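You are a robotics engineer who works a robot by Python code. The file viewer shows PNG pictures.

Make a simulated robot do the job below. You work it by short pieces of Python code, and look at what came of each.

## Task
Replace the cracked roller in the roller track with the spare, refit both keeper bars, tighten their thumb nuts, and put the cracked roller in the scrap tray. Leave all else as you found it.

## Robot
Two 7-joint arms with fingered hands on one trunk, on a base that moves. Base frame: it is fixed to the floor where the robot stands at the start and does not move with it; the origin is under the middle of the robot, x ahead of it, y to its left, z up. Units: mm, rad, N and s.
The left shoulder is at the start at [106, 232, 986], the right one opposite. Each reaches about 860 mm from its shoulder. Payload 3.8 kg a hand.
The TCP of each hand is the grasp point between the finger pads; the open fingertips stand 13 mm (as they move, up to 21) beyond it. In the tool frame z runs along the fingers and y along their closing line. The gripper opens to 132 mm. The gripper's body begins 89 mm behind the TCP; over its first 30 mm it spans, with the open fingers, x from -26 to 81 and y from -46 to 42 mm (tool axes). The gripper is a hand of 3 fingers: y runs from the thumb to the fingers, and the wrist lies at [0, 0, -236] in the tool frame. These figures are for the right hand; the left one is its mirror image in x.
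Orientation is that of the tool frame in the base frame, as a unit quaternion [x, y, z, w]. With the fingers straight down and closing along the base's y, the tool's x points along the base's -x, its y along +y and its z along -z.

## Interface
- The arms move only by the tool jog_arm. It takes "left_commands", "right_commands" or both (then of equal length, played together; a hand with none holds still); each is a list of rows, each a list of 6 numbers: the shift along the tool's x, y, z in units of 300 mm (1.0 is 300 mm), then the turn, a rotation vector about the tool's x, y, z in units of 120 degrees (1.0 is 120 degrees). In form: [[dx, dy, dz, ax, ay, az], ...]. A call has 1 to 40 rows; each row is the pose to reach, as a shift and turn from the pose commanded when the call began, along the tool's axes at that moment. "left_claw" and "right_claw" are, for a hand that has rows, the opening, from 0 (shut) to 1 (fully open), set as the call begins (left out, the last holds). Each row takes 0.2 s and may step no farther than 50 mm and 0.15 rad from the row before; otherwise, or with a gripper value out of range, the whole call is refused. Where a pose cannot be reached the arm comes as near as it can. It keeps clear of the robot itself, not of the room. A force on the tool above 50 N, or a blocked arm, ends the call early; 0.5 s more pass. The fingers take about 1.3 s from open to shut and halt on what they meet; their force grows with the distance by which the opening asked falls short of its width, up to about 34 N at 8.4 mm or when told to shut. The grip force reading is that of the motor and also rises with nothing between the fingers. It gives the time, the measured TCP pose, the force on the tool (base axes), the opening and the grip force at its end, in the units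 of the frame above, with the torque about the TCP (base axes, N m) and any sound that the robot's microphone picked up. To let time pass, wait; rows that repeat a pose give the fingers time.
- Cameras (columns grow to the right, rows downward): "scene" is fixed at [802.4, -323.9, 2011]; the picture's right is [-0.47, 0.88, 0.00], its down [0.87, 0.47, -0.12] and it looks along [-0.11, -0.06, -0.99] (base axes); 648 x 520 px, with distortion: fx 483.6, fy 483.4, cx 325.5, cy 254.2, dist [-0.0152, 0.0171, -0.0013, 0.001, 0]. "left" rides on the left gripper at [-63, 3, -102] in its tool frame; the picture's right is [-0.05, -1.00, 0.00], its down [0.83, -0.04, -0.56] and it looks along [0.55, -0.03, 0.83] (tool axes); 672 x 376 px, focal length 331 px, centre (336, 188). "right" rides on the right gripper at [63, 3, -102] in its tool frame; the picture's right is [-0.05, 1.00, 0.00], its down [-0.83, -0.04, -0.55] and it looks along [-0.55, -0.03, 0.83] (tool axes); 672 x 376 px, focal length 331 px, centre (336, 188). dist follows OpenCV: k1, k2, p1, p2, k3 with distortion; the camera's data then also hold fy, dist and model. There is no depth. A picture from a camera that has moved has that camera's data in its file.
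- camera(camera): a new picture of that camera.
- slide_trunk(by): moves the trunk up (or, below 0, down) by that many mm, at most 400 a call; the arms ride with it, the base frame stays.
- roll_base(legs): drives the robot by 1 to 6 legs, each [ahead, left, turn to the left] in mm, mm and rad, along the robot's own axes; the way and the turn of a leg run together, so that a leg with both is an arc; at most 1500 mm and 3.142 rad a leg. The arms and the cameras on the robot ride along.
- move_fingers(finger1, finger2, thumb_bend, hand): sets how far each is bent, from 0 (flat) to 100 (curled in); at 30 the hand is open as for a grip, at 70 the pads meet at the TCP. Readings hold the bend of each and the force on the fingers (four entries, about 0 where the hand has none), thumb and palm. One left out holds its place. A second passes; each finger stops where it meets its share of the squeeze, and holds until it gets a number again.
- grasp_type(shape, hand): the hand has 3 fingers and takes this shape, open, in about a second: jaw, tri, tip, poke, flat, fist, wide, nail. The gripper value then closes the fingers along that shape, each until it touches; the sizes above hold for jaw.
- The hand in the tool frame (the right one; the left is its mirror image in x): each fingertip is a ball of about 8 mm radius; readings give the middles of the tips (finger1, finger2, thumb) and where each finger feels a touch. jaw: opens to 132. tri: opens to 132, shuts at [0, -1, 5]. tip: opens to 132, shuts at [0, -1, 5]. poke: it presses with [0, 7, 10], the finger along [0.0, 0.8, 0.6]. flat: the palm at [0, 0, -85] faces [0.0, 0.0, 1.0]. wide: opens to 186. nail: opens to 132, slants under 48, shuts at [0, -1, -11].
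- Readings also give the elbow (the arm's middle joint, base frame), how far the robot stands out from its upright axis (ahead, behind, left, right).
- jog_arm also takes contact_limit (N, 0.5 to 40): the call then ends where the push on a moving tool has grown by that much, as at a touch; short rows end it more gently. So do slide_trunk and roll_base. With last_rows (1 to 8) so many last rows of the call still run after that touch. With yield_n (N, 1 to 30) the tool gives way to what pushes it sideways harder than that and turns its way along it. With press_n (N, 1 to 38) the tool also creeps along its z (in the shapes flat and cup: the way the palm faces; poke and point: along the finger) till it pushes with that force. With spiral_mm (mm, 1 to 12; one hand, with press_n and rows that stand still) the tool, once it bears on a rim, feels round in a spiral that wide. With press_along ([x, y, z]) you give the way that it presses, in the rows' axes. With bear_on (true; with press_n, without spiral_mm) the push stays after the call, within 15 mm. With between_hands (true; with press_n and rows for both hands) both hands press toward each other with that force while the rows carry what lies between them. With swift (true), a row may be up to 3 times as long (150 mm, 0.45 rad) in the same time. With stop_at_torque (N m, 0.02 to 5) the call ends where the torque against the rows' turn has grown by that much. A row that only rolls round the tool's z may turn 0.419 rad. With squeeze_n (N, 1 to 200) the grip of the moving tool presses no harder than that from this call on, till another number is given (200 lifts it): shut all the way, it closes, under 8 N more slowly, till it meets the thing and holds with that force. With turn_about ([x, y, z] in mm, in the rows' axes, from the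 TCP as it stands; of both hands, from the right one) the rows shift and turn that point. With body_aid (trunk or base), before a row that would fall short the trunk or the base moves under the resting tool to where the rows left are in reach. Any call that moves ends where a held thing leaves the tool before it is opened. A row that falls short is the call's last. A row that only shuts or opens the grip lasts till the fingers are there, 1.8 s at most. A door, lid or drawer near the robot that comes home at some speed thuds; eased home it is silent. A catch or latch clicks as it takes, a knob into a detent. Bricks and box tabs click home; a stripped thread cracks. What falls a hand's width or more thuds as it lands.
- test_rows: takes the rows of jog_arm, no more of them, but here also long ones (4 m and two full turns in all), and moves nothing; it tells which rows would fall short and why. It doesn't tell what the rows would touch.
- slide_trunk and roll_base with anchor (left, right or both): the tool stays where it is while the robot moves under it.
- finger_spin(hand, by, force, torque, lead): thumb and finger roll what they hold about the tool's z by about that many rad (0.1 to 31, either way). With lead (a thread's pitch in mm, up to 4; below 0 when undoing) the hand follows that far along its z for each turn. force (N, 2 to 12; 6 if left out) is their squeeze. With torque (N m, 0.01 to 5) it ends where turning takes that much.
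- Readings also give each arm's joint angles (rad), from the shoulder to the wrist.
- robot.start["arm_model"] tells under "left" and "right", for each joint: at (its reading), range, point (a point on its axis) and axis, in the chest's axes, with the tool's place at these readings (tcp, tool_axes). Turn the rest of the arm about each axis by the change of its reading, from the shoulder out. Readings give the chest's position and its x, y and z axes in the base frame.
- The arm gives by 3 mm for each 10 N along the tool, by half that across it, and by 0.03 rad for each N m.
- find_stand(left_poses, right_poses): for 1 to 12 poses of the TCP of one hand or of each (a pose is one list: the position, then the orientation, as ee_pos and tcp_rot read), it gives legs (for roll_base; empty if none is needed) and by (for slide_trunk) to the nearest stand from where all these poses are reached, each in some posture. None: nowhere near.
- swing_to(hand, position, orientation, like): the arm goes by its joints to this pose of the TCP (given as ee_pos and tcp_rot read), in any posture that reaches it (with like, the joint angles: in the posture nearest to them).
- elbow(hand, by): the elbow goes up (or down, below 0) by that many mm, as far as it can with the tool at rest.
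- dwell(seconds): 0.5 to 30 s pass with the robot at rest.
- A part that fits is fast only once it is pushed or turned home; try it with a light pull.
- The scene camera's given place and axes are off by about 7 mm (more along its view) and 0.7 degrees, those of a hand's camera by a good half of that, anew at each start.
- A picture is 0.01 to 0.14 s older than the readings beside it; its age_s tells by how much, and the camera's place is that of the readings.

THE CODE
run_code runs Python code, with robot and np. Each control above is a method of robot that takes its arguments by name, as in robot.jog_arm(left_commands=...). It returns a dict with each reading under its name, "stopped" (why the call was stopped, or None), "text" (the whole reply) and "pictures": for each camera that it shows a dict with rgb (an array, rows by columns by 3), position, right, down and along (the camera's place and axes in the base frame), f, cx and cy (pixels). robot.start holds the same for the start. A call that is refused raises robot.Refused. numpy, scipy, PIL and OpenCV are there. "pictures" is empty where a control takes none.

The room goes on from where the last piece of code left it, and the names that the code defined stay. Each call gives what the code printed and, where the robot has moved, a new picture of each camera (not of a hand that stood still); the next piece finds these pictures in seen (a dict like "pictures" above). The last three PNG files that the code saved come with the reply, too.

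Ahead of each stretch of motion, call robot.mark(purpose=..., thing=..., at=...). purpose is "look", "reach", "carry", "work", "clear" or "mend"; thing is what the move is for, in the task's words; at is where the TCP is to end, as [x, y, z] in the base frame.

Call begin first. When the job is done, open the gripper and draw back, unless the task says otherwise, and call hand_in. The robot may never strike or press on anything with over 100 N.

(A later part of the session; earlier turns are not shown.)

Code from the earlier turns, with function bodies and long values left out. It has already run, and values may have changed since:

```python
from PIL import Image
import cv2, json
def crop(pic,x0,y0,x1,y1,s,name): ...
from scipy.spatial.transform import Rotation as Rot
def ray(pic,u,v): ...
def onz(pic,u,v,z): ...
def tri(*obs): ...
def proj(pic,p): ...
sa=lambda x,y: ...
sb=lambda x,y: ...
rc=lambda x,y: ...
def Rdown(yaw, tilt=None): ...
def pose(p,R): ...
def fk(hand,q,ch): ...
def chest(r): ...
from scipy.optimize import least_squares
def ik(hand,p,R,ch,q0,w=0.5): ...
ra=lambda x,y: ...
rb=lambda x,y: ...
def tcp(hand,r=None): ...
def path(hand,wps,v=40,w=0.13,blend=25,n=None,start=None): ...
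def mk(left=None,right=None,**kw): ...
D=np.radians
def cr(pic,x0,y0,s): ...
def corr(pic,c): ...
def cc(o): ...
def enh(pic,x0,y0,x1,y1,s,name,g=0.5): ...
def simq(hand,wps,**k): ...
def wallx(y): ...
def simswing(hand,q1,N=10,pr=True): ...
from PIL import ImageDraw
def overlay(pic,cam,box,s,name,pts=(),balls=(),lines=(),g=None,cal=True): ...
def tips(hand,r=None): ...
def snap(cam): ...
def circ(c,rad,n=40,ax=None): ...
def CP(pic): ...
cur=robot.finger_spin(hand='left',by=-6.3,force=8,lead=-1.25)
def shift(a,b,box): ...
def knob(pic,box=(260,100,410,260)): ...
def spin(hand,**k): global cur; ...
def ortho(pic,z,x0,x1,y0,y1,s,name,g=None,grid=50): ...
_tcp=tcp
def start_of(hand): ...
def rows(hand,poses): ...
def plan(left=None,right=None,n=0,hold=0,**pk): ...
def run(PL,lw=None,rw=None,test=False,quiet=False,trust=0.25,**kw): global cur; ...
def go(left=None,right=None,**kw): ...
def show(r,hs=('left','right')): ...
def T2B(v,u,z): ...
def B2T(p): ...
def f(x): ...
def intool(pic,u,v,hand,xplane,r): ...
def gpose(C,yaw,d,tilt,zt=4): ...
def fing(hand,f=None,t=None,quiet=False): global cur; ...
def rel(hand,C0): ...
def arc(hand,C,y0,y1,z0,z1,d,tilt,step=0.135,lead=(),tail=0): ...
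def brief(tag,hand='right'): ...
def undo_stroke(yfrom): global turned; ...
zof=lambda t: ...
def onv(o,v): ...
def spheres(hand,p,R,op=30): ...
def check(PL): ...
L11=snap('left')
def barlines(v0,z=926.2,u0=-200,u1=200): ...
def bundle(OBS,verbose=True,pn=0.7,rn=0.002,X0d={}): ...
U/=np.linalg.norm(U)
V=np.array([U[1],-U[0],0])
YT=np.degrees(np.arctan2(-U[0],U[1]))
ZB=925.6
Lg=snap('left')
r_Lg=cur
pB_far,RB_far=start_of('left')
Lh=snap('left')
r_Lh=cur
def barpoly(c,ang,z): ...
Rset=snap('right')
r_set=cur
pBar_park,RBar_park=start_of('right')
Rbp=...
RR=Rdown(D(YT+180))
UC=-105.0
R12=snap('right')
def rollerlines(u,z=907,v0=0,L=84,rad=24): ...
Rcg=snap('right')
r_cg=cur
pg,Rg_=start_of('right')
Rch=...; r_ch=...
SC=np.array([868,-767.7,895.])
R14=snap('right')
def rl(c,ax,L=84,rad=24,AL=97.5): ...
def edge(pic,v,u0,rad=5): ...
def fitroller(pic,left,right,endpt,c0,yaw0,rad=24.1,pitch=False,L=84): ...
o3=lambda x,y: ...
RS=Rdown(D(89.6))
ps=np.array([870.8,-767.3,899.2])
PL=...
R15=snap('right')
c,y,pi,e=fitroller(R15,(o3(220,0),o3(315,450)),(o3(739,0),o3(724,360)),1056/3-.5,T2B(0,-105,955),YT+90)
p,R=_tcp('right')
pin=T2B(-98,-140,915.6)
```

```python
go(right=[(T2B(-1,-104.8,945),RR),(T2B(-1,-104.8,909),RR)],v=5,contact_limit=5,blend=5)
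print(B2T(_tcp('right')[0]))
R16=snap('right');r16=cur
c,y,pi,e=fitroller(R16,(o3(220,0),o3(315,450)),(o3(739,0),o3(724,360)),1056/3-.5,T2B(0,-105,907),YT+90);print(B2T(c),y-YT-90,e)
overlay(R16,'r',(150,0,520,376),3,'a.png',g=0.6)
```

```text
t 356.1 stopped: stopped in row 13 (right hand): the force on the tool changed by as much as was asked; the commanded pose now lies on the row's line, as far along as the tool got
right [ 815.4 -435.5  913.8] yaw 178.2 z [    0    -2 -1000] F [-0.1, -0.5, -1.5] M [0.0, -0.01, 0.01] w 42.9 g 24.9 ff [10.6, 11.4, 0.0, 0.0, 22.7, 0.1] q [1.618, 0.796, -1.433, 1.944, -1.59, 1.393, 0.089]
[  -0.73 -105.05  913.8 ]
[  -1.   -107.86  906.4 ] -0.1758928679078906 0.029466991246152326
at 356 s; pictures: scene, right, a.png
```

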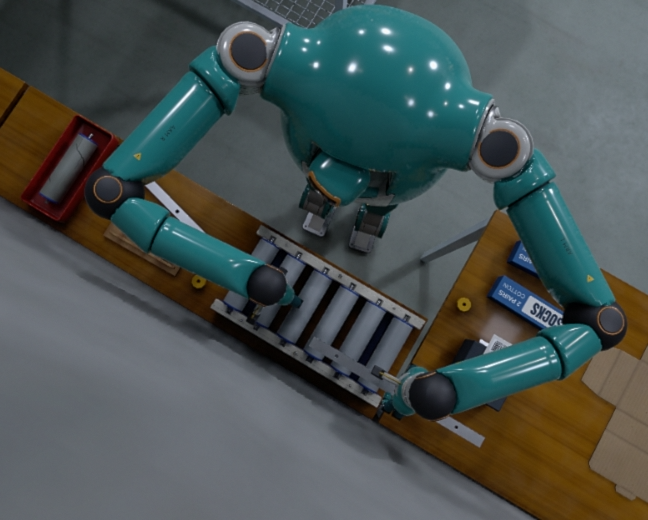

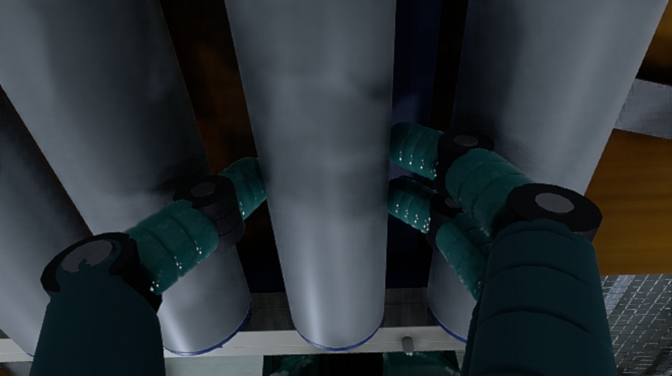

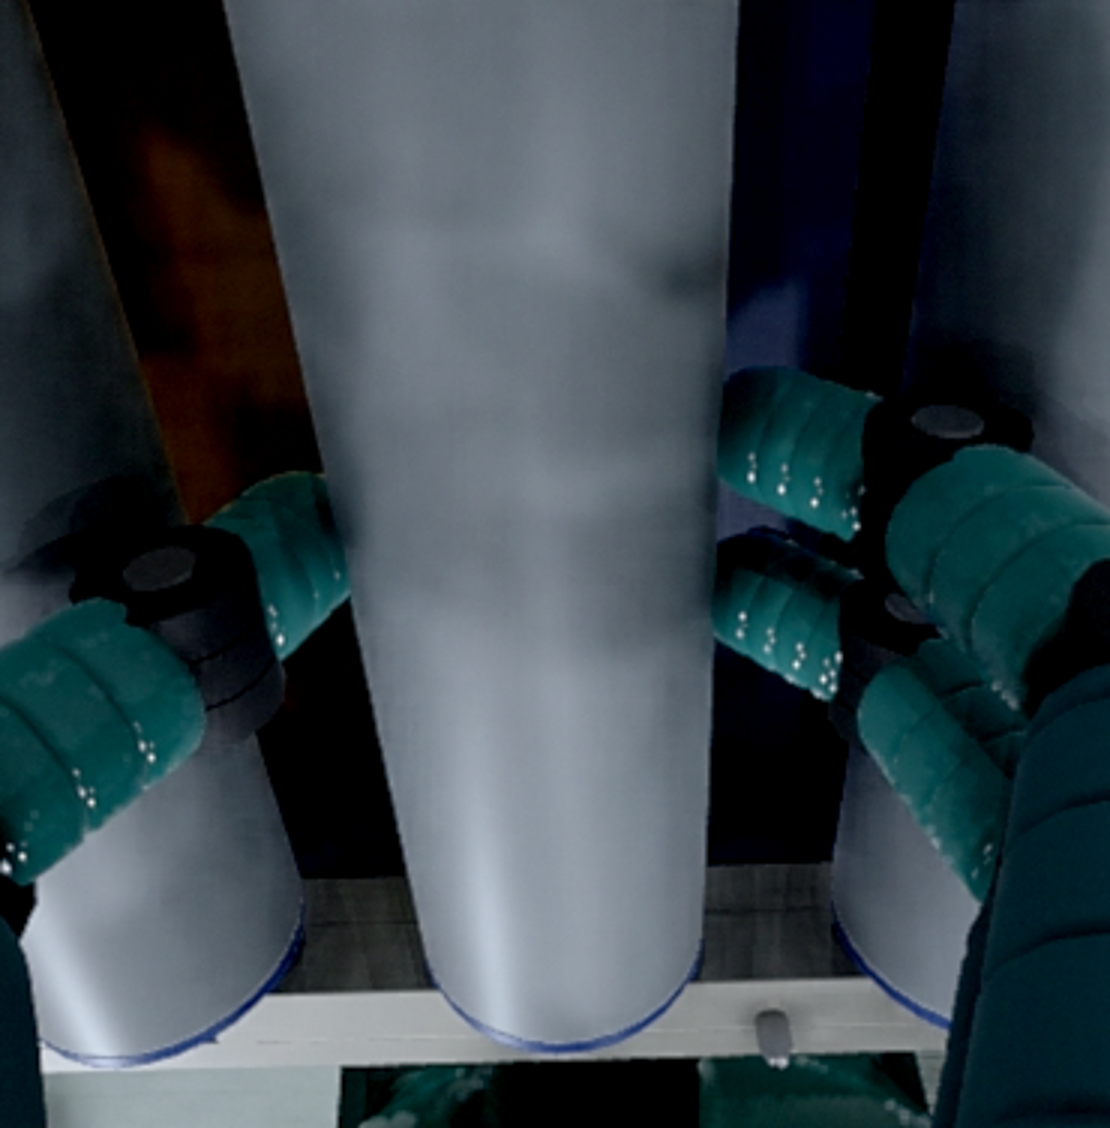

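```python
p,R=tcp('right');p=p+[0,0.6,-0.3]
robot.mark(purpose='clear',thing='spare roller',at=(p+[0,0,70]).tolist())
run({'right':[(p,R)]*2+[(p+[0,0,z],R) for z in (4,14,32,55,70)]},rw=50)
R17=snap('right');r17=cur
c,y,pi,e=fitroller(R17,(o3(362,0),o3(450,650)),(o3(668,0),o3(666,650)),743/3-.5,T2B(0,-105,907),YT+90,pitch=True);print('spare',B2T(c),y-YT-90,pi,e)
c,y,pi,e=fitroller(R12,(o3(362,0),o3(450,650)),(o3(668,0),o3(666,650)),743/3-.5,T2B(0,-105,907),YT+90,pitch=True);print('ref',B2T(c),y-YT-90,pi,e)
overlay(R17,'r',(150,0,520,376),3,'a.png',g=0.6,lines=rollerlines(UC))
```

```text
t 358.4 stopped: None
right [ 813.8 -436.3  983.9] yaw 178.2 z [    0    -2 -1000] F [0.4, -0.5, 0.2] M [-0.01, 0.03, 0.01] w 49.7 g 0.0 ff [0.0, 0.1, 0.0, 0.0, 0.0, 0.1] q [1.719, 0.845, -1.34, 1.96, -1.447, 1.491, 0.079]
spare [  -2.47 -106.84  905.37] -0.11915251081624945 0.1974923127420807 0.03555764573700379
ref [   0.32 -106.71  906.29] -0.018445541530596188 0.9315173749849711 0.04442380002643071
at 358 s; pictures: scene, right, a.png
```

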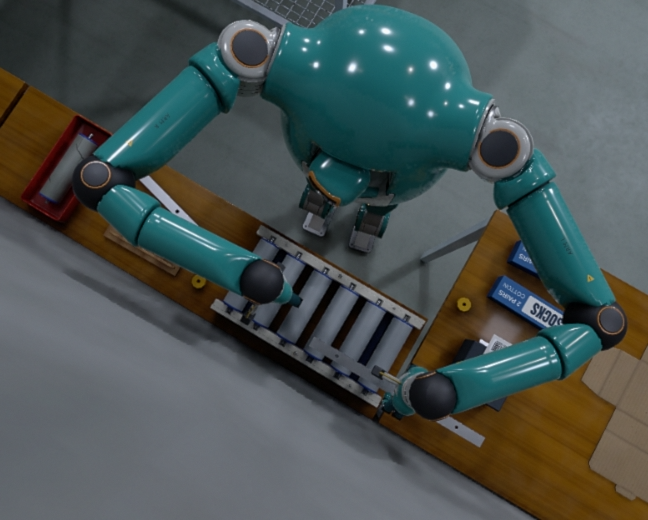

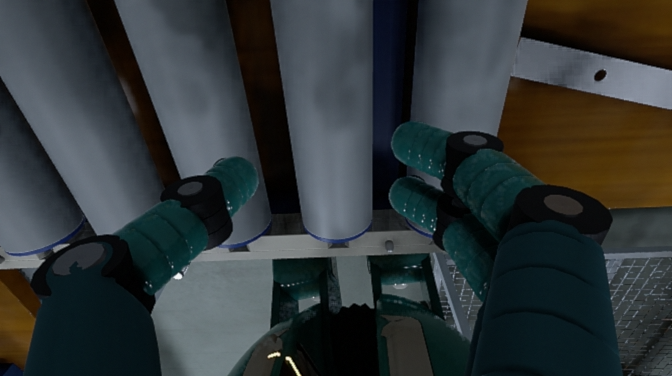

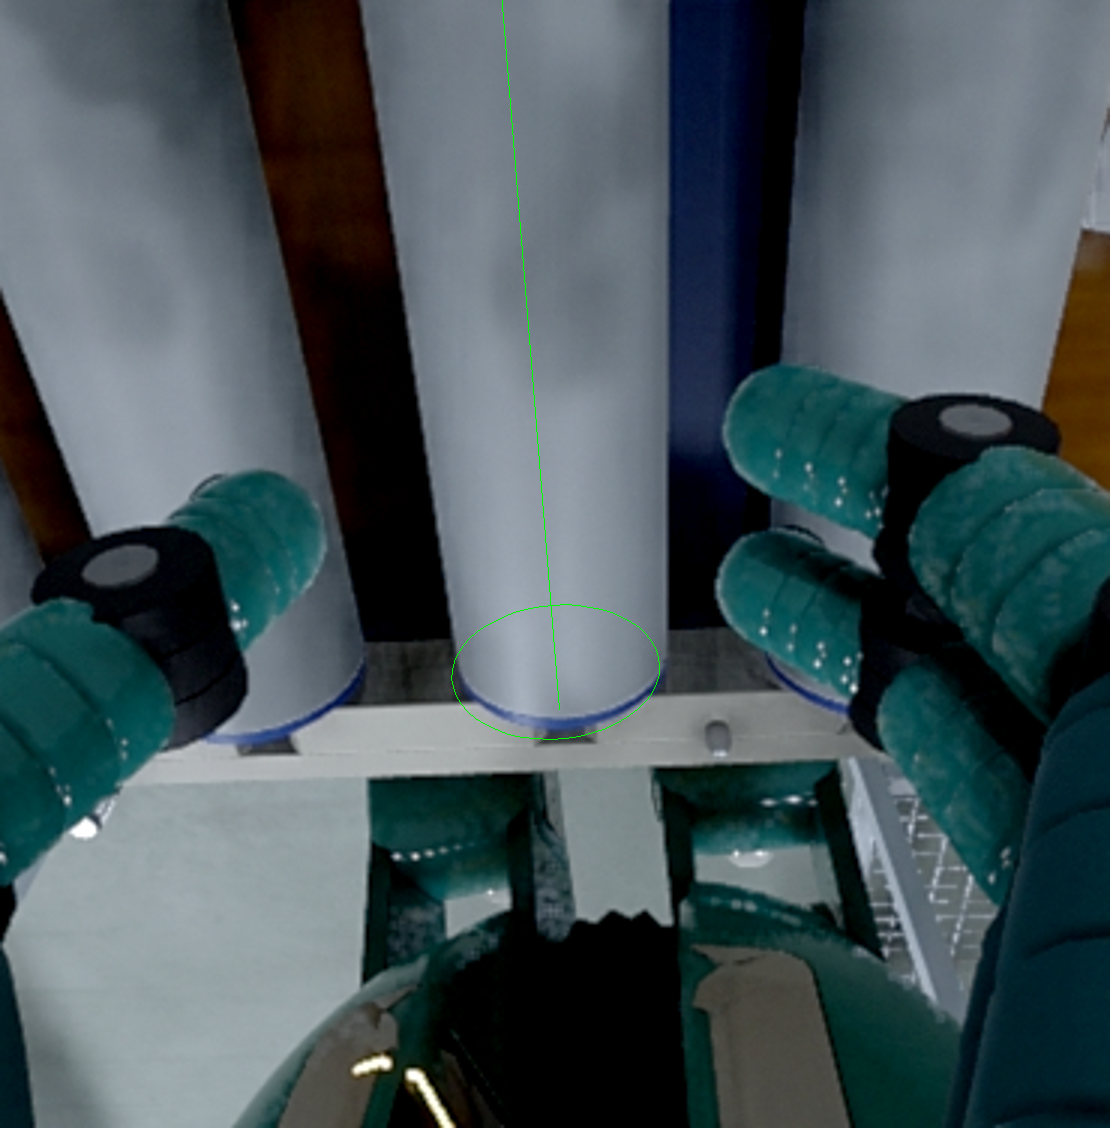

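```python
for pic,h,pn in ((Rbp,(325.5,106),(340.3,275.7)),(R14,(487.7,120.3),(413.7,269))):
    a=onz(CP(pic),*h,871);b=onz(CP(pic),*pn,871);print(a,b,np.linalg.norm(b-a),np.degrees(np.arctan2(-(b-a)[0],(b-a)[1]))+90)
print('set pose',_tcp('right',r_set)[0],pBar_park,'hole in hand at set',onz(CP(Rset),318.5,176.5,871))
pBar2=np.array([765.3,-740.9,875.])
WR=[(T2B(-20,-300,985),Rdown(D(110))),(pBar2+[0,0,45],RBar_park)]
WL=[(pB_far+[-10,25,58],RB_far),(pB_far+[0,0,30],RB_far)]
PL=plan(left=WL,right=WR,blend=30);check(PL);run(PL,test=True)
robot.mark(purpose='carry',thing='far keeper bar',at=pB_far.tolist())
run(PL,rw=40)
L18=snap('left');R18=snap('right');S18=snap('scene');r18=cur
overlay(L18,'l',(200,0,480,376),3,'a.png',g=0.5);overlay(Lh,'l',(200,0,480,376),3,'b.png',g=0.5)
enh(S18,195,205,345,375,7,'c.png',g=0.8)
print(B2T(_tcp('left')[0]),B2T(_tcp('left',r_Lh)[0]),B2T(pB_far))
```

```text
[ 766.87 -741.73  871.  ] [ 805.56 -608.61  871.  ] 138.63329861745297 73.79335596168318
[ 768.41 -743.63  871.  ] [ 806.85 -609.54  871.  ] 139.48555384232597 74.00321057252906
set pose [ 765.1 -740.4  875.1] [ 765.3 -740.4  872.7] hole in hand at set [ 766.97 -742.18  871.  ]
wall {'left': np.float64(3.0), 'right': np.float64(62.1)} hands 187.9
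17 rows every row is in reach
t 362.3 stopped: None
left [ 902.8 -330.9  951.8] yaw -91.6 z [ 112    0 -994] F [-0.9, -0.7, -1.7] M [-0.01, 0.0, 0.0] w 20.2 g 18.9 ff [9.6, 9.4, 0.0, 0.0, 19.0, 0.1] q [1.557, 0.614, -1.183, 1.578, -1.733, 1.574, -2.047]
right [ 767.3 -741.3  919.4] yaw 73.4 z [    2     7 -1000] F [-0.5, 0.5, 0.2] M [0.01, 0.0, 0.02] w 39.3 g 0.1 ff [0.0, 0.1, 0.1, 0.0, 0.0, 0.0] q [1.328, 1.819, -1.44, 2.349, -1.56, 1.173, 1.267]
[ 83.57   2.07 951.8 ] [ 85.79   1.34 955.6 ] [ 85.71  -0.22 925.16]
at 362 s; pictures: scene, right, left, a.png, b.png, c.png
```

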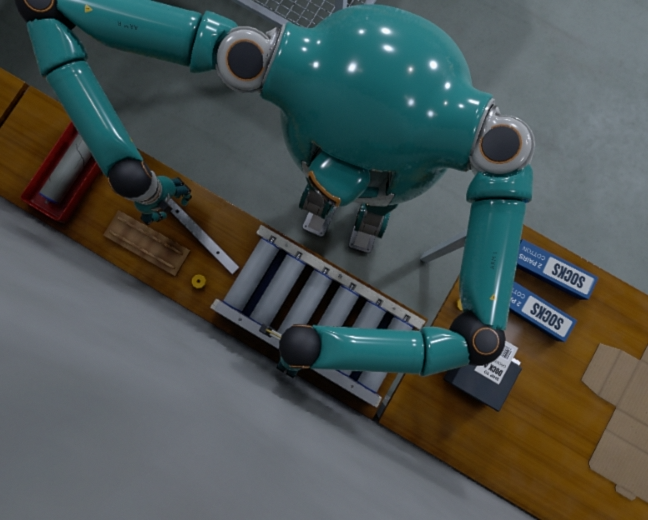

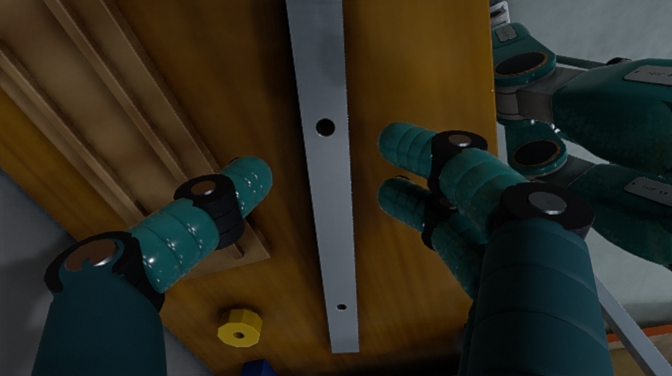

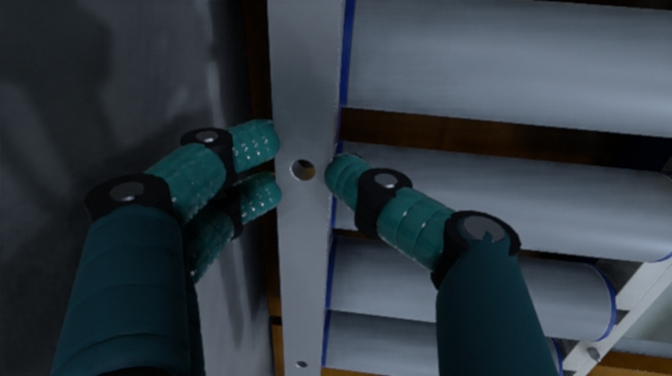

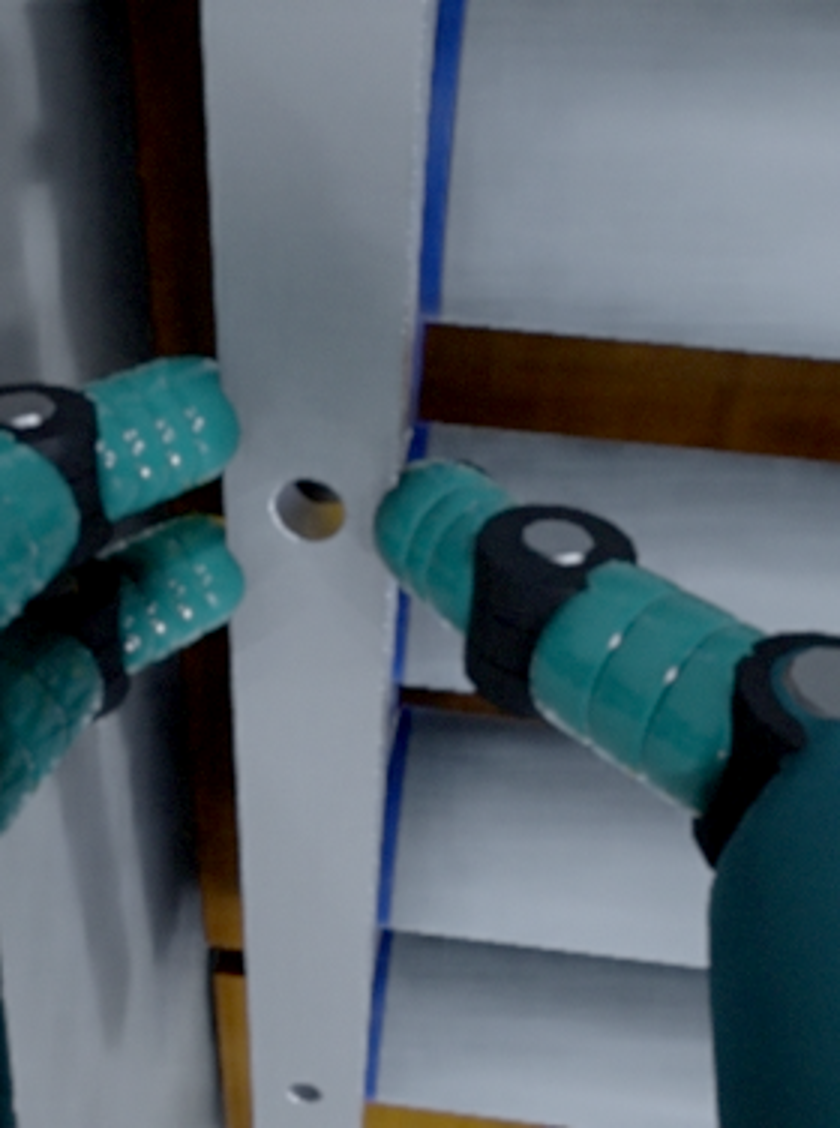

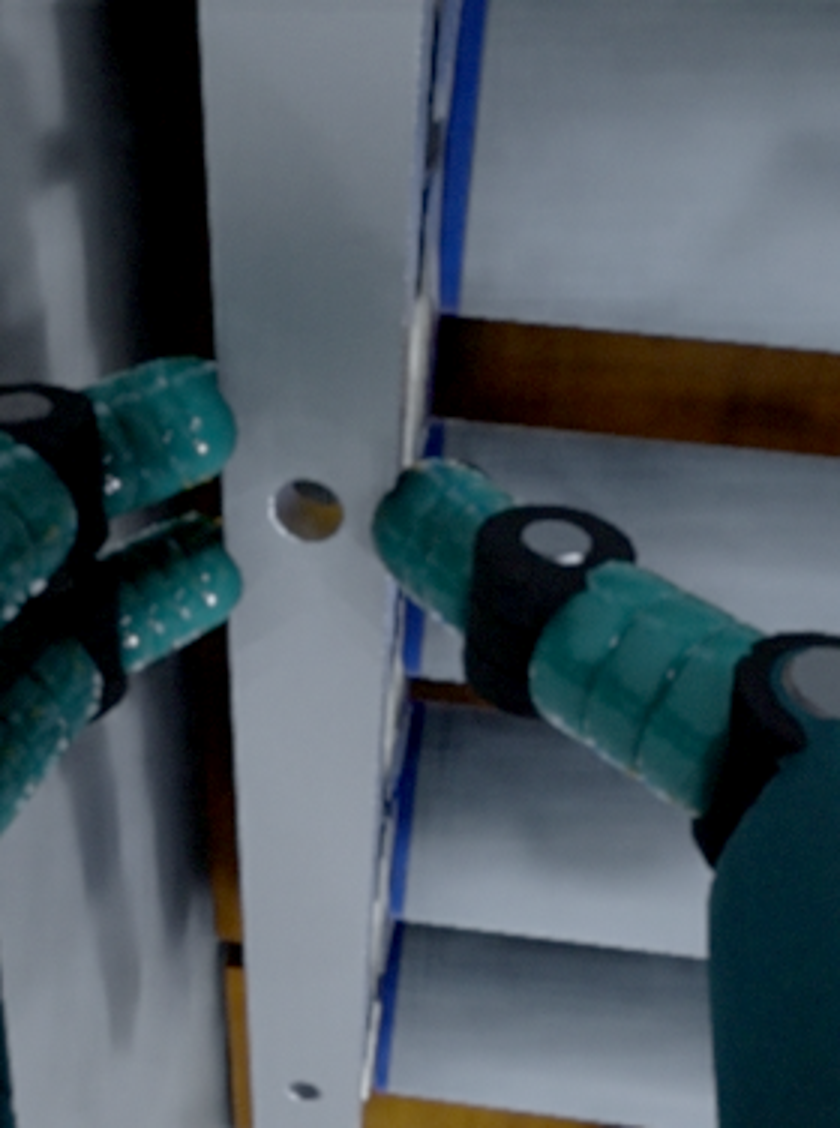

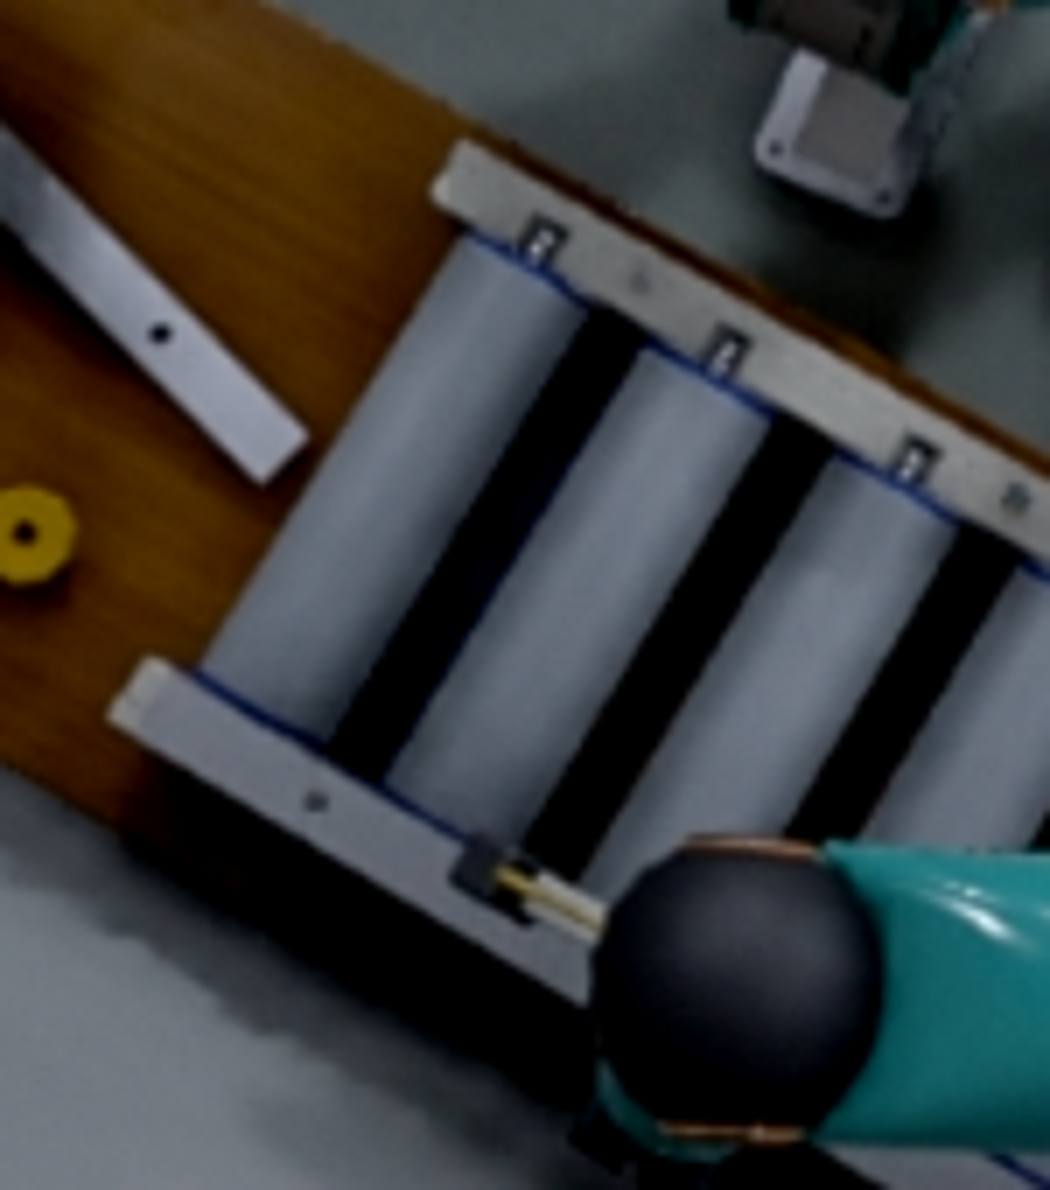

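```python
def cast(pic,uu,vv):
    """ray-cast rollers, rails, bench in track frame -> base points"""
    q=CP(pic);d=((uu-q['cx'])/q['f'])[:,None]*q['right']+((vv-q['cy'])/q['f'])[:,None]*q['down']+q['along']
    o=B2T(q['position']);dT=np.c_[d@V,d@U,d[:,2]];t=(861-o[2])/dT[:,2];t[t<0]=1e4
    for i in range(6):
        w=np.array([o[1]-(i-2.5)*70,o[2]-906.3]);a=dT[:,1]**2+dT[:,2]**2;b=dT[:,1:]@w;disc=b*b-a*(w@w-24.1**2)
        tt=(-b-np.sqrt(np.maximum(disc,0)))/a;ok=(disc>0)&(abs(o[0]+tt*dT[:,0])<84.5)&(tt<t)&(tt>0);t[ok]=tt[ok]
    tt=(915.6-o[2])/dT[:,2];Pq=o+tt[:,None]*dT;ok=(abs(abs(Pq[:,0])-98)<11)&(abs(Pq[:,1])<212)&(tt<t)&(tt>0);t[ok]=tt[ok]
    return q['position']+t[:,None]*d
def rolfit(pic,edges,caps=(),pr=True):
    """offset (dv,du,dz,dyaw) of the true camera from its given place, from roller outlines. edges:(u,v,index,side); caps:(u,v,index,sign) pixel on the body/cap seam"""
    q=CP(pic);a=cv2.GaussianBlur(pic['rgb'].astype(np.float32),(7,1),0);E=[]
    for u,v,i,sd in edges:
        g=np.linalg.norm(np.diff(a[:,int(u)],axis=0),axis=1);i0=int(v)-4;k=i0+np.argmax(g[i0:i0+8]);w=g[k-1:k+2];E.append((ray(q,u,k+.5+(w[2]-w[0])/w.sum()),i,sd))
    Cc=[]
    for u,v,i,sg in caps:
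        row=pic['rgb'][int(v)-1:int(v)+2].astype(float).mean(0)[:,0];i0=int(u)-5;g=abs(np.diff(row))
        k=i0+np.argmax(g[i0:i0+10]);w=g[k-1:k+2];Cc.append((ray(q,k+.5+(w[2]-w[0])/w.sum(),v),i,sg))
    def f(x):
        Rz=Rot.from_euler('z',x[3]);res=[];c0=B2T(q['position'])+x[:3]
        for (o,d),i,sd in E:
            d=Rz.apply(d);d2=np.array([d@U,d[2]]);d2/=np.linalg.norm(d2);w=c0[1:]-[(i-2.5)*70,906.3];res.append(-w[0]*d2[1]+w[1]*d2[0]-sd*24.1)
        for (o,d),i,sg in Cc:
            d=Rz.apply(d);dT=np.array([d@V,d@U,d[2]]);w=c0[1:]-[(i-2.5)*70,906.3];aa=dT[1:]@dT[1:];b=dT[1:]@w;tt=(-b-np.sqrt(max(b*b-aa*(w@w-24.1**2),0)))/aa
            res.append(c0[0]+tt*dT[0]-sg*81.5)
        return np.r_[res,x[0]*1e-3]
    s=least_squares(f,np.zeros(4),x_scale=[1,1,1,.01]);
    if pr: print('offset',s.x[:3],'yaw',np.degrees(s.x[3]).round(2),'res',np.abs(s.fun).max().round(2))
    return s.x
def auto(pic,cols,idx,capside):
    q=CP(pic);o=B2T(q['position']);E=[];Cc=[]
    for i,sd,vs in idx:
        w=o[1:]-[(i-2.5)*70,906.3];Ln=np.linalg.norm(w);al=np.arctan2(w[1],w[0])-sd*np.arccos(24.1/Ln)
        for v in vs:
            u,vv=proj(q,T2B(v,(i-2.5)*70+24.1*np.cos(al),906.3+24.1*np.sin(al)));E.append((round(u),vv,i,sd))
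    for i,angs in cols:
        for an in angs:
            u,vv=proj(q,T2B(capside*81.5,(i-2.5)*70+24.1*np.sin(D(an)),906.3+24.1*np.cos(D(an))));Cc.append((u,round(vv),i,capside))
    return E,Cc
idx=[(2,1,(70,40,10,-20)),(3,-1,(60,30,0,-30)),(5,1,(70,50,30)),(4,1,(70,50,30))];cols=[(2,(-10,10,30)),(4,(-30,-10)),(5,(-40,-20))]
res={}
for n,pic,r in (('Lh',Lh,r_Lh),('L18',L18,r18)):
    E,Cc=auto(pic,cols,idx,1);x=rolfit(pic,E,Cc);res[n]=B2T(_tcp('left',r)[0])+x[:3];print(n,res[n])
for n,pic,r,uv,z in (('stud at grip',Lg,r_Lg,cr(Lg,200,80,3.5)(339,375)[1:],937.7),('hole at grip',Lg,r_Lg,cr(Lg,200,80,3.5)(347,317)[1:],ZB),('pin at grip',Lg,r_Lg,cr(Lg,200,80,3.5)(349,998)[1:],ZB),('hole Lh',Lh,r_Lh,(302.2,169.6),ZB+30.2),('pin Lh',Lh,r_Lh,(301.2,363.3),ZB+30.2),('hole',L18,r18,(302.5,169.6),ZB+26.4),('pin',L18,r18,(301.2,363.8),ZB+26.4)):
    print(n,B2T(onz(CP(pic),*uv,z))-B2T(_tcp('left',r)[0]))
E,Cc=auto(Lg,[(2,(10,30)),(4,(-30,-10))],[(2,1,(70,40,10)),(3,-1,(40,20,0)),(3,1,(70,60))],1);x=rolfit(Lg,E,Cc);print('Lg',B2T(_tcp('left',r_Lg)[0])+x[:3])
```

```text
offset [ 0.77  1.3  -1.32] yaw 0.99 res 2.12
Lh [ 86.56   2.63 954.28]
offset [ 0.71  0.31 -0.27] yaw 0.9 res 1.44
L18 [ 84.28   2.38 951.53]
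stud at grip [13.11 -0.54 12.3 ]
hole at grip [14.75 -0.12  0.2 ]
pin at grip [ 14.56 141.75   0.2 ]
hole Lh [11.46 -1.32  0.2 ]
pin Lh [ 11.64 137.36   0.2 ]
hole [10.93 -1.1   0.2 ]
pin [ 11.1 139.    0.2]
offset [-0.32  0.54 -1.37] yaw 0.1 res 0.29
Lg [ 85.29   1.17 924.03]
at 362 s; pictures: none, as the robot has not moved
```

```python
def fixed(pic,x):
    q=dict(CP(pic));q['position']=q['position']+x[0]*V+x[1]*U+[0,0,x[2]];Rz=Rot.from_euler('z',x[3])
    for k in ('right','down','along'): q[k]=Rz.apply(q[k])
    return q
def dbg(pic,E,Cc,name):
    im=Image.fromarray((np.clip((pic['rgb']/255.)**0.6*1.2-0.15,0,1)*255).astype(np.uint8)).resize((1344,752),Image.BICUBIC);d=ImageDraw.Draw(im)
    for u,v,*_ in E+Cc: d.ellipse([2*u-2,2*v-2,2*u+4,2*v+4],outline='red')
    im.save(name)
idx=[(2,1,(70,40,10,-20)),(3,-1,(45,20,0,-20)),(3,1,(75,65))];cols=[(2,(-10,10,30)),(4,(-30,-10)),(5,(-40,-20))]
for n,pic,r,z,h,pn in (('Lh',Lh,r_Lh,ZB+30.2,(302.2,169.6),(301.2,363.3)),('L18',L18,r18,ZB+26.4,(302.5,169.6),(301.2,363.8))):
    E,Cc=auto(pic,cols,idx,1);x=rolfit(pic,E,Cc);q=fixed(pic,x);print(n,'hole',B2T(onz(q,*h,z+x[2]+1.3)),'pin',B2T(onz(q,*pn,z+x[2]+1.3)))
dbg(L18,E,Cc,'a.png')
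E,Cc=auto(Lg,[(2,(10,30)),(4,(-30,-10))],[(2,1,(70,40,10)),(3,-1,(40,20,0)),(3,1,(70,60))],1);x=rolfit(Lg,E,Cc);q=fixed(Lg,x);lg=cr(Lg,200,80,3.5)
print('Lg stud',B2T(onz(q,*lg(339,375)[1:],937.7)),'hole',B2T(onz(q,*lg(347,317)[1:],ZB)),'pin',B2T(onz(q,*lg(349,998)[1:],ZB)))
dbg(Lg,E,Cc,'b.png')
```

```text
offset [ 0.85  1.2  -0.85] yaw 1.03 res 2.15
Lh hole [ 96.69   0.78 956.25] pin [ 94.39 137.75 956.25]
offset [ 0.91  1.42 -2.85] yaw 0.95 res 0.92
L18 hole [ 94.1    1.9  950.45] pin [ 91.98 140.31 950.45]
offset [-0.32  0.54 -1.37] yaw 0.1 res 0.29
Lg stud [ 97.99  -0.27 937.7 ] hole [ 99.64   0.24 925.6 ] pin [ 99.2  140.32 925.6 ]
at 362 s; pictures: a.png, b.png
```

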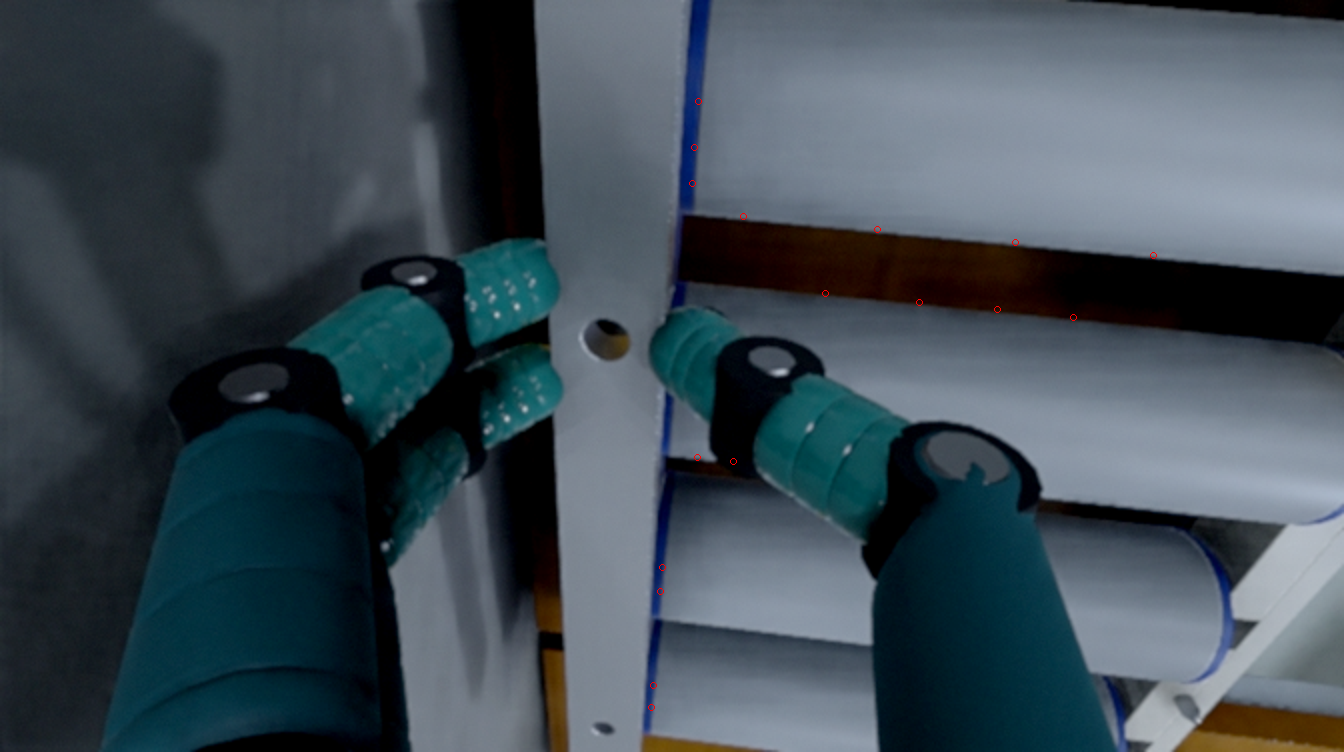

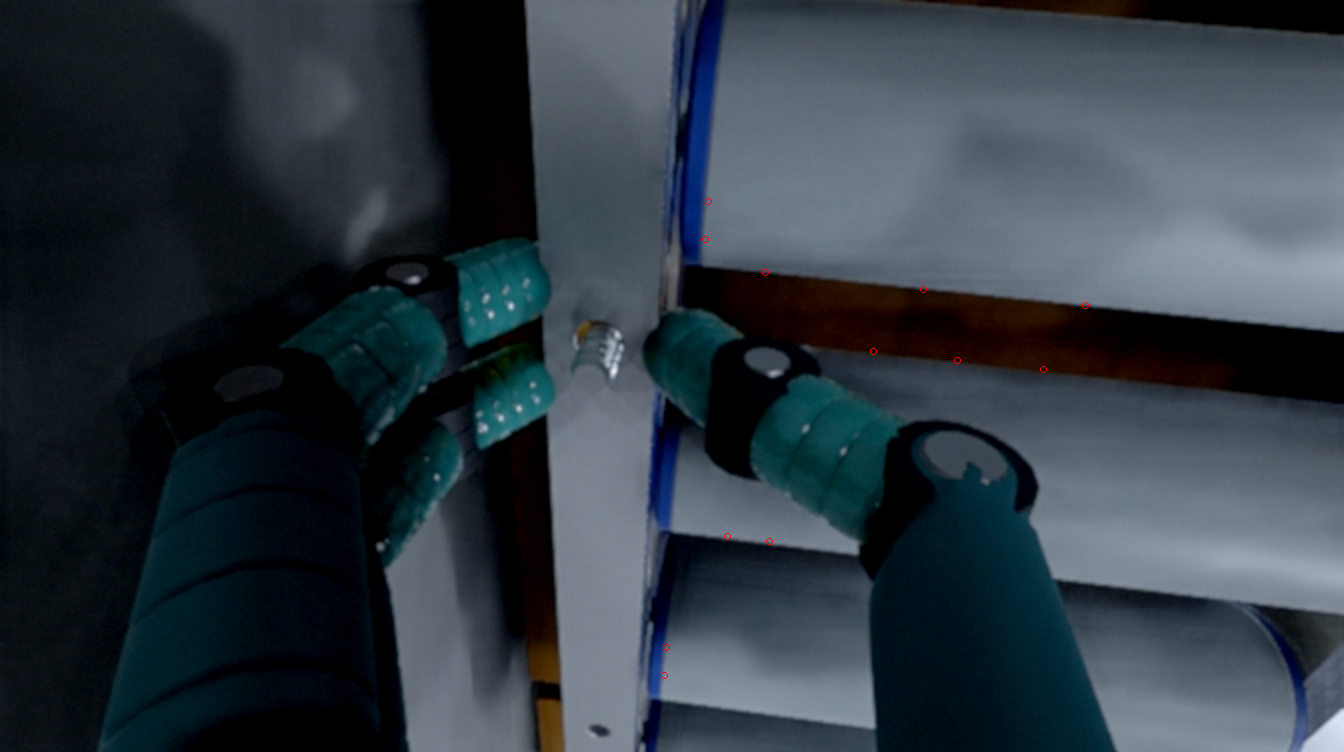

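```python
cols=[(2,(-10,10,30))]
for n,pic,r,z,h,pn in (('Lh',Lh,r_Lh,ZB+30.2,(302.2,169.6),(301.2,363.3)),('L18',L18,r18,ZB+26.4,(302.5,169.6),(301.2,363.8))):
    E,Cc=auto(pic,cols,idx,1);x=rolfit(pic,E,Cc);q=fixed(pic,x);hole=B2T(onz(q,*h,z+x[2]+1.3));print(n,'hole',hole,'pin',B2T(onz(q,*pn,z+x[2]+1.3)))
E,Cc=auto(Lg,[(2,(10,30))],[(2,1,(70,40,10)),(3,-1,(40,20,0)),(3,1,(70,60))],1);x=rolfit(Lg,E,Cc);q=fixed(Lg,x)
stud=B2T(onz(q,*lg(339,375)[1:],937.7));print('Lg stud',stud,'hole',B2T(onz(q,*lg(347,317)[1:],ZB)),'pin',B2T(onz(q,*lg(349,998)[1:],ZB)))
print('correction',stud[:2]-hole[:2])
```

```text
offset [ 0.4  -0.19  0.65] yaw 0.28 res 1.22
Lh hole [ 97.1   -0.87 957.75] pin [ 96.61 136.11 957.75]
offset [ 0.66 -0.19 -1.26] yaw -0.03 res 0.35
L18 hole [ 94.96  -0.03 952.04] pin [ 95.2  138.39 952.04]
offset [-0.23  0.75 -1.51] yaw 0.28 res 0.3
Lg stud [ 97.84  -0.09 937.7 ] hole [ 99.5    0.44 925.6 ] pin [ 98.61 140.34 925.6 ]
correction [ 2.88 -0.06]
at 362 s; pictures: none, as the robot has not moved
```

```python
pc,Rc=start_of('left');pm=_tcp('left')[0];print(pc-pm)
t1=pc+3.0*V-0.4*U
go(left=[(t1,Rc),(t1+[0,0,-31],Rc)],v=3,blend=1,contact_limit=6)
print(B2T(_tcp('left')[0]))
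L19=snap('left');r19=cur
overlay(L19,'l',(200,80,480,376),3.5,'a.png',g=0.5)
```

```text
[ 1.55 -1.76  2.52]
t 365.6 stopped: stopped in row 14 (left hand): the force on the tool changed by as much as was asked; the commanded pose now lies on the row's line, as far along as the tool got
left [ 905.2 -332.2  926.9] yaw -91.5 z [ 113   -2 -994] F [-0.3, 0.3, -0.6] M [0.01, -0.04, 0.02] w 20.2 g 19.5 ff [9.6, 9.7, 0.0, 0.0, 19.6, 0.0] q [1.524, 0.595, -1.211, 1.555, -1.77, 1.534, -2.058]
[ 86.01   0.84 926.9 ]
at 366 s; pictures: scene, left, a.png
```

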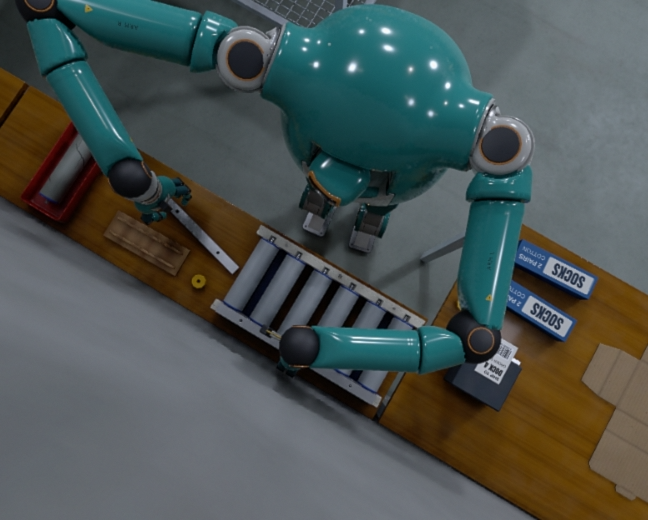

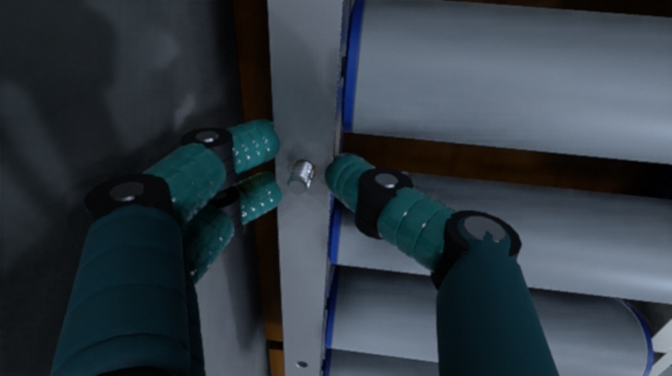

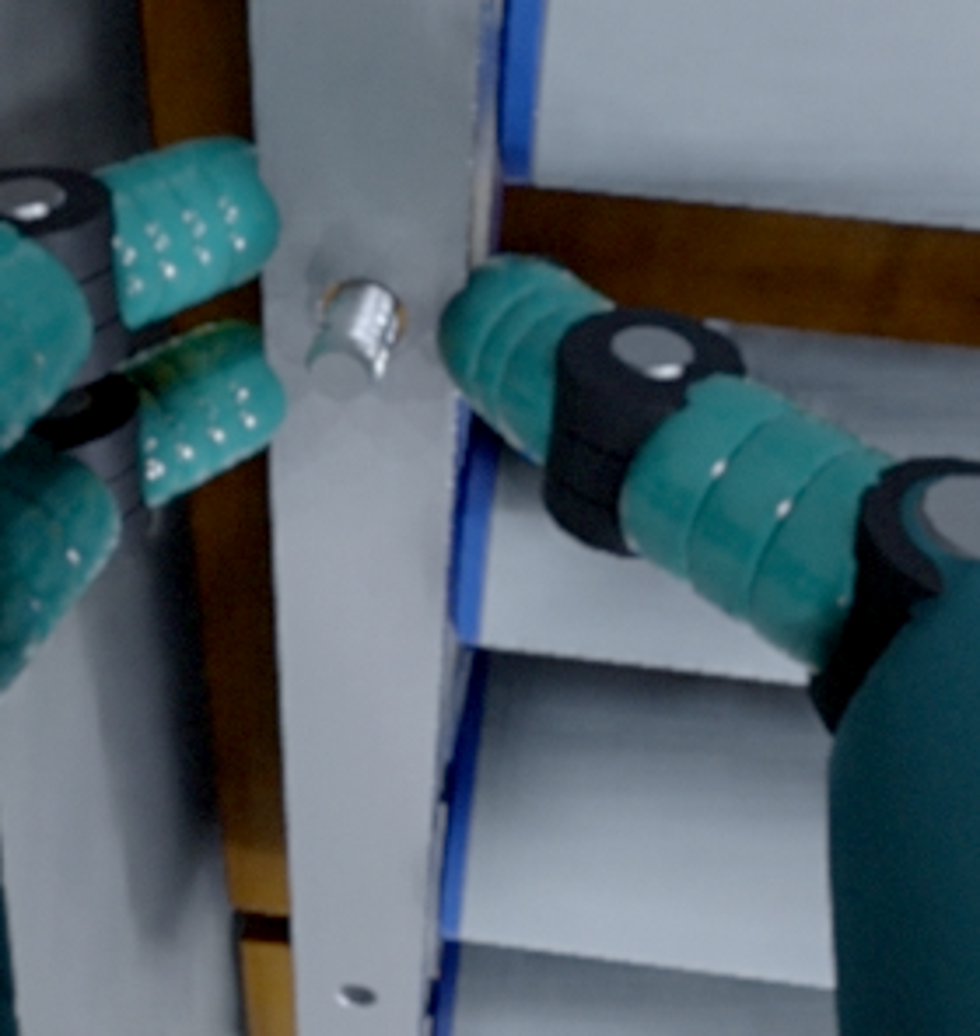

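```python
p,R=tcp('left')
run({'left':[(p+[0,0,-2],R)]*3})
robot.mark(purpose='clear',thing='far keeper bar',at=(p+[-6,0,45]).tolist())
fing('left',f=52.5,t=67.5)
go(left=[(p+[0,0,15],R),(p+[-6,0,45],R)],v=18,blend=8)
L20=snap('left');r20=cur
overlay(L20,'l',(200,40,480,376),3,'a.png',g=0.6,lines=barlines(98,ZB));overlay(L11,'l',(200,40,480,376),3,'b.png',g=0.6,lines=barlines(98,ZB))
```

```text
t 366.2 stopped: None
left [ 905.2 -332.3  926.5] yaw -91.5 z [ 113   -1 -994] F [-0.26, 0.49, 3.45] M [-0.05, -0.08, 0.04] w 19.9 g 19.5 ff [9.7, 9.7, 0.0, 0.0, 20.2, 0.0] q [1.522, 0.595, -1.211, 1.555, -1.773, 1.532, -2.056]
t 367.4 stopped: None
left [ 906.2 -331.2  925.1] yaw -91.5 z [ 110   -1 -994] F [-0.16, 0.27, 0.98] M [0.0, 0.02, -0.01] w 38.4 g 0.1 ff [0.0, 0.1, 0.0, 0.0, 0.0, 0.1] q [1.52, 0.593, -1.215, 1.555, -1.773, 1.531, -2.058]
  bend [52.0, 52.0, 67.0] tips [[-11.8, 37.6, 6.1], [12.0, 37.7, 5.5], [-0.6, -13.9, 3.2]]
t 368.9 stopped: None
left [ 900.2 -331.4  970.8] yaw -91.5 z [ 110   -1 -994] F [0.3, 0.0, -0.5] M [-0.02, -0.02, -0.02] w 38.3 g 0.1 ff [0.1, 0.1, 0.0, 0.0, 0.0, 0.0] q [1.585, 0.625, -1.169, 1.588, -1.705, 1.599, -2.039]
at 369 s; pictures: scene, left, a.png, b.png
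```

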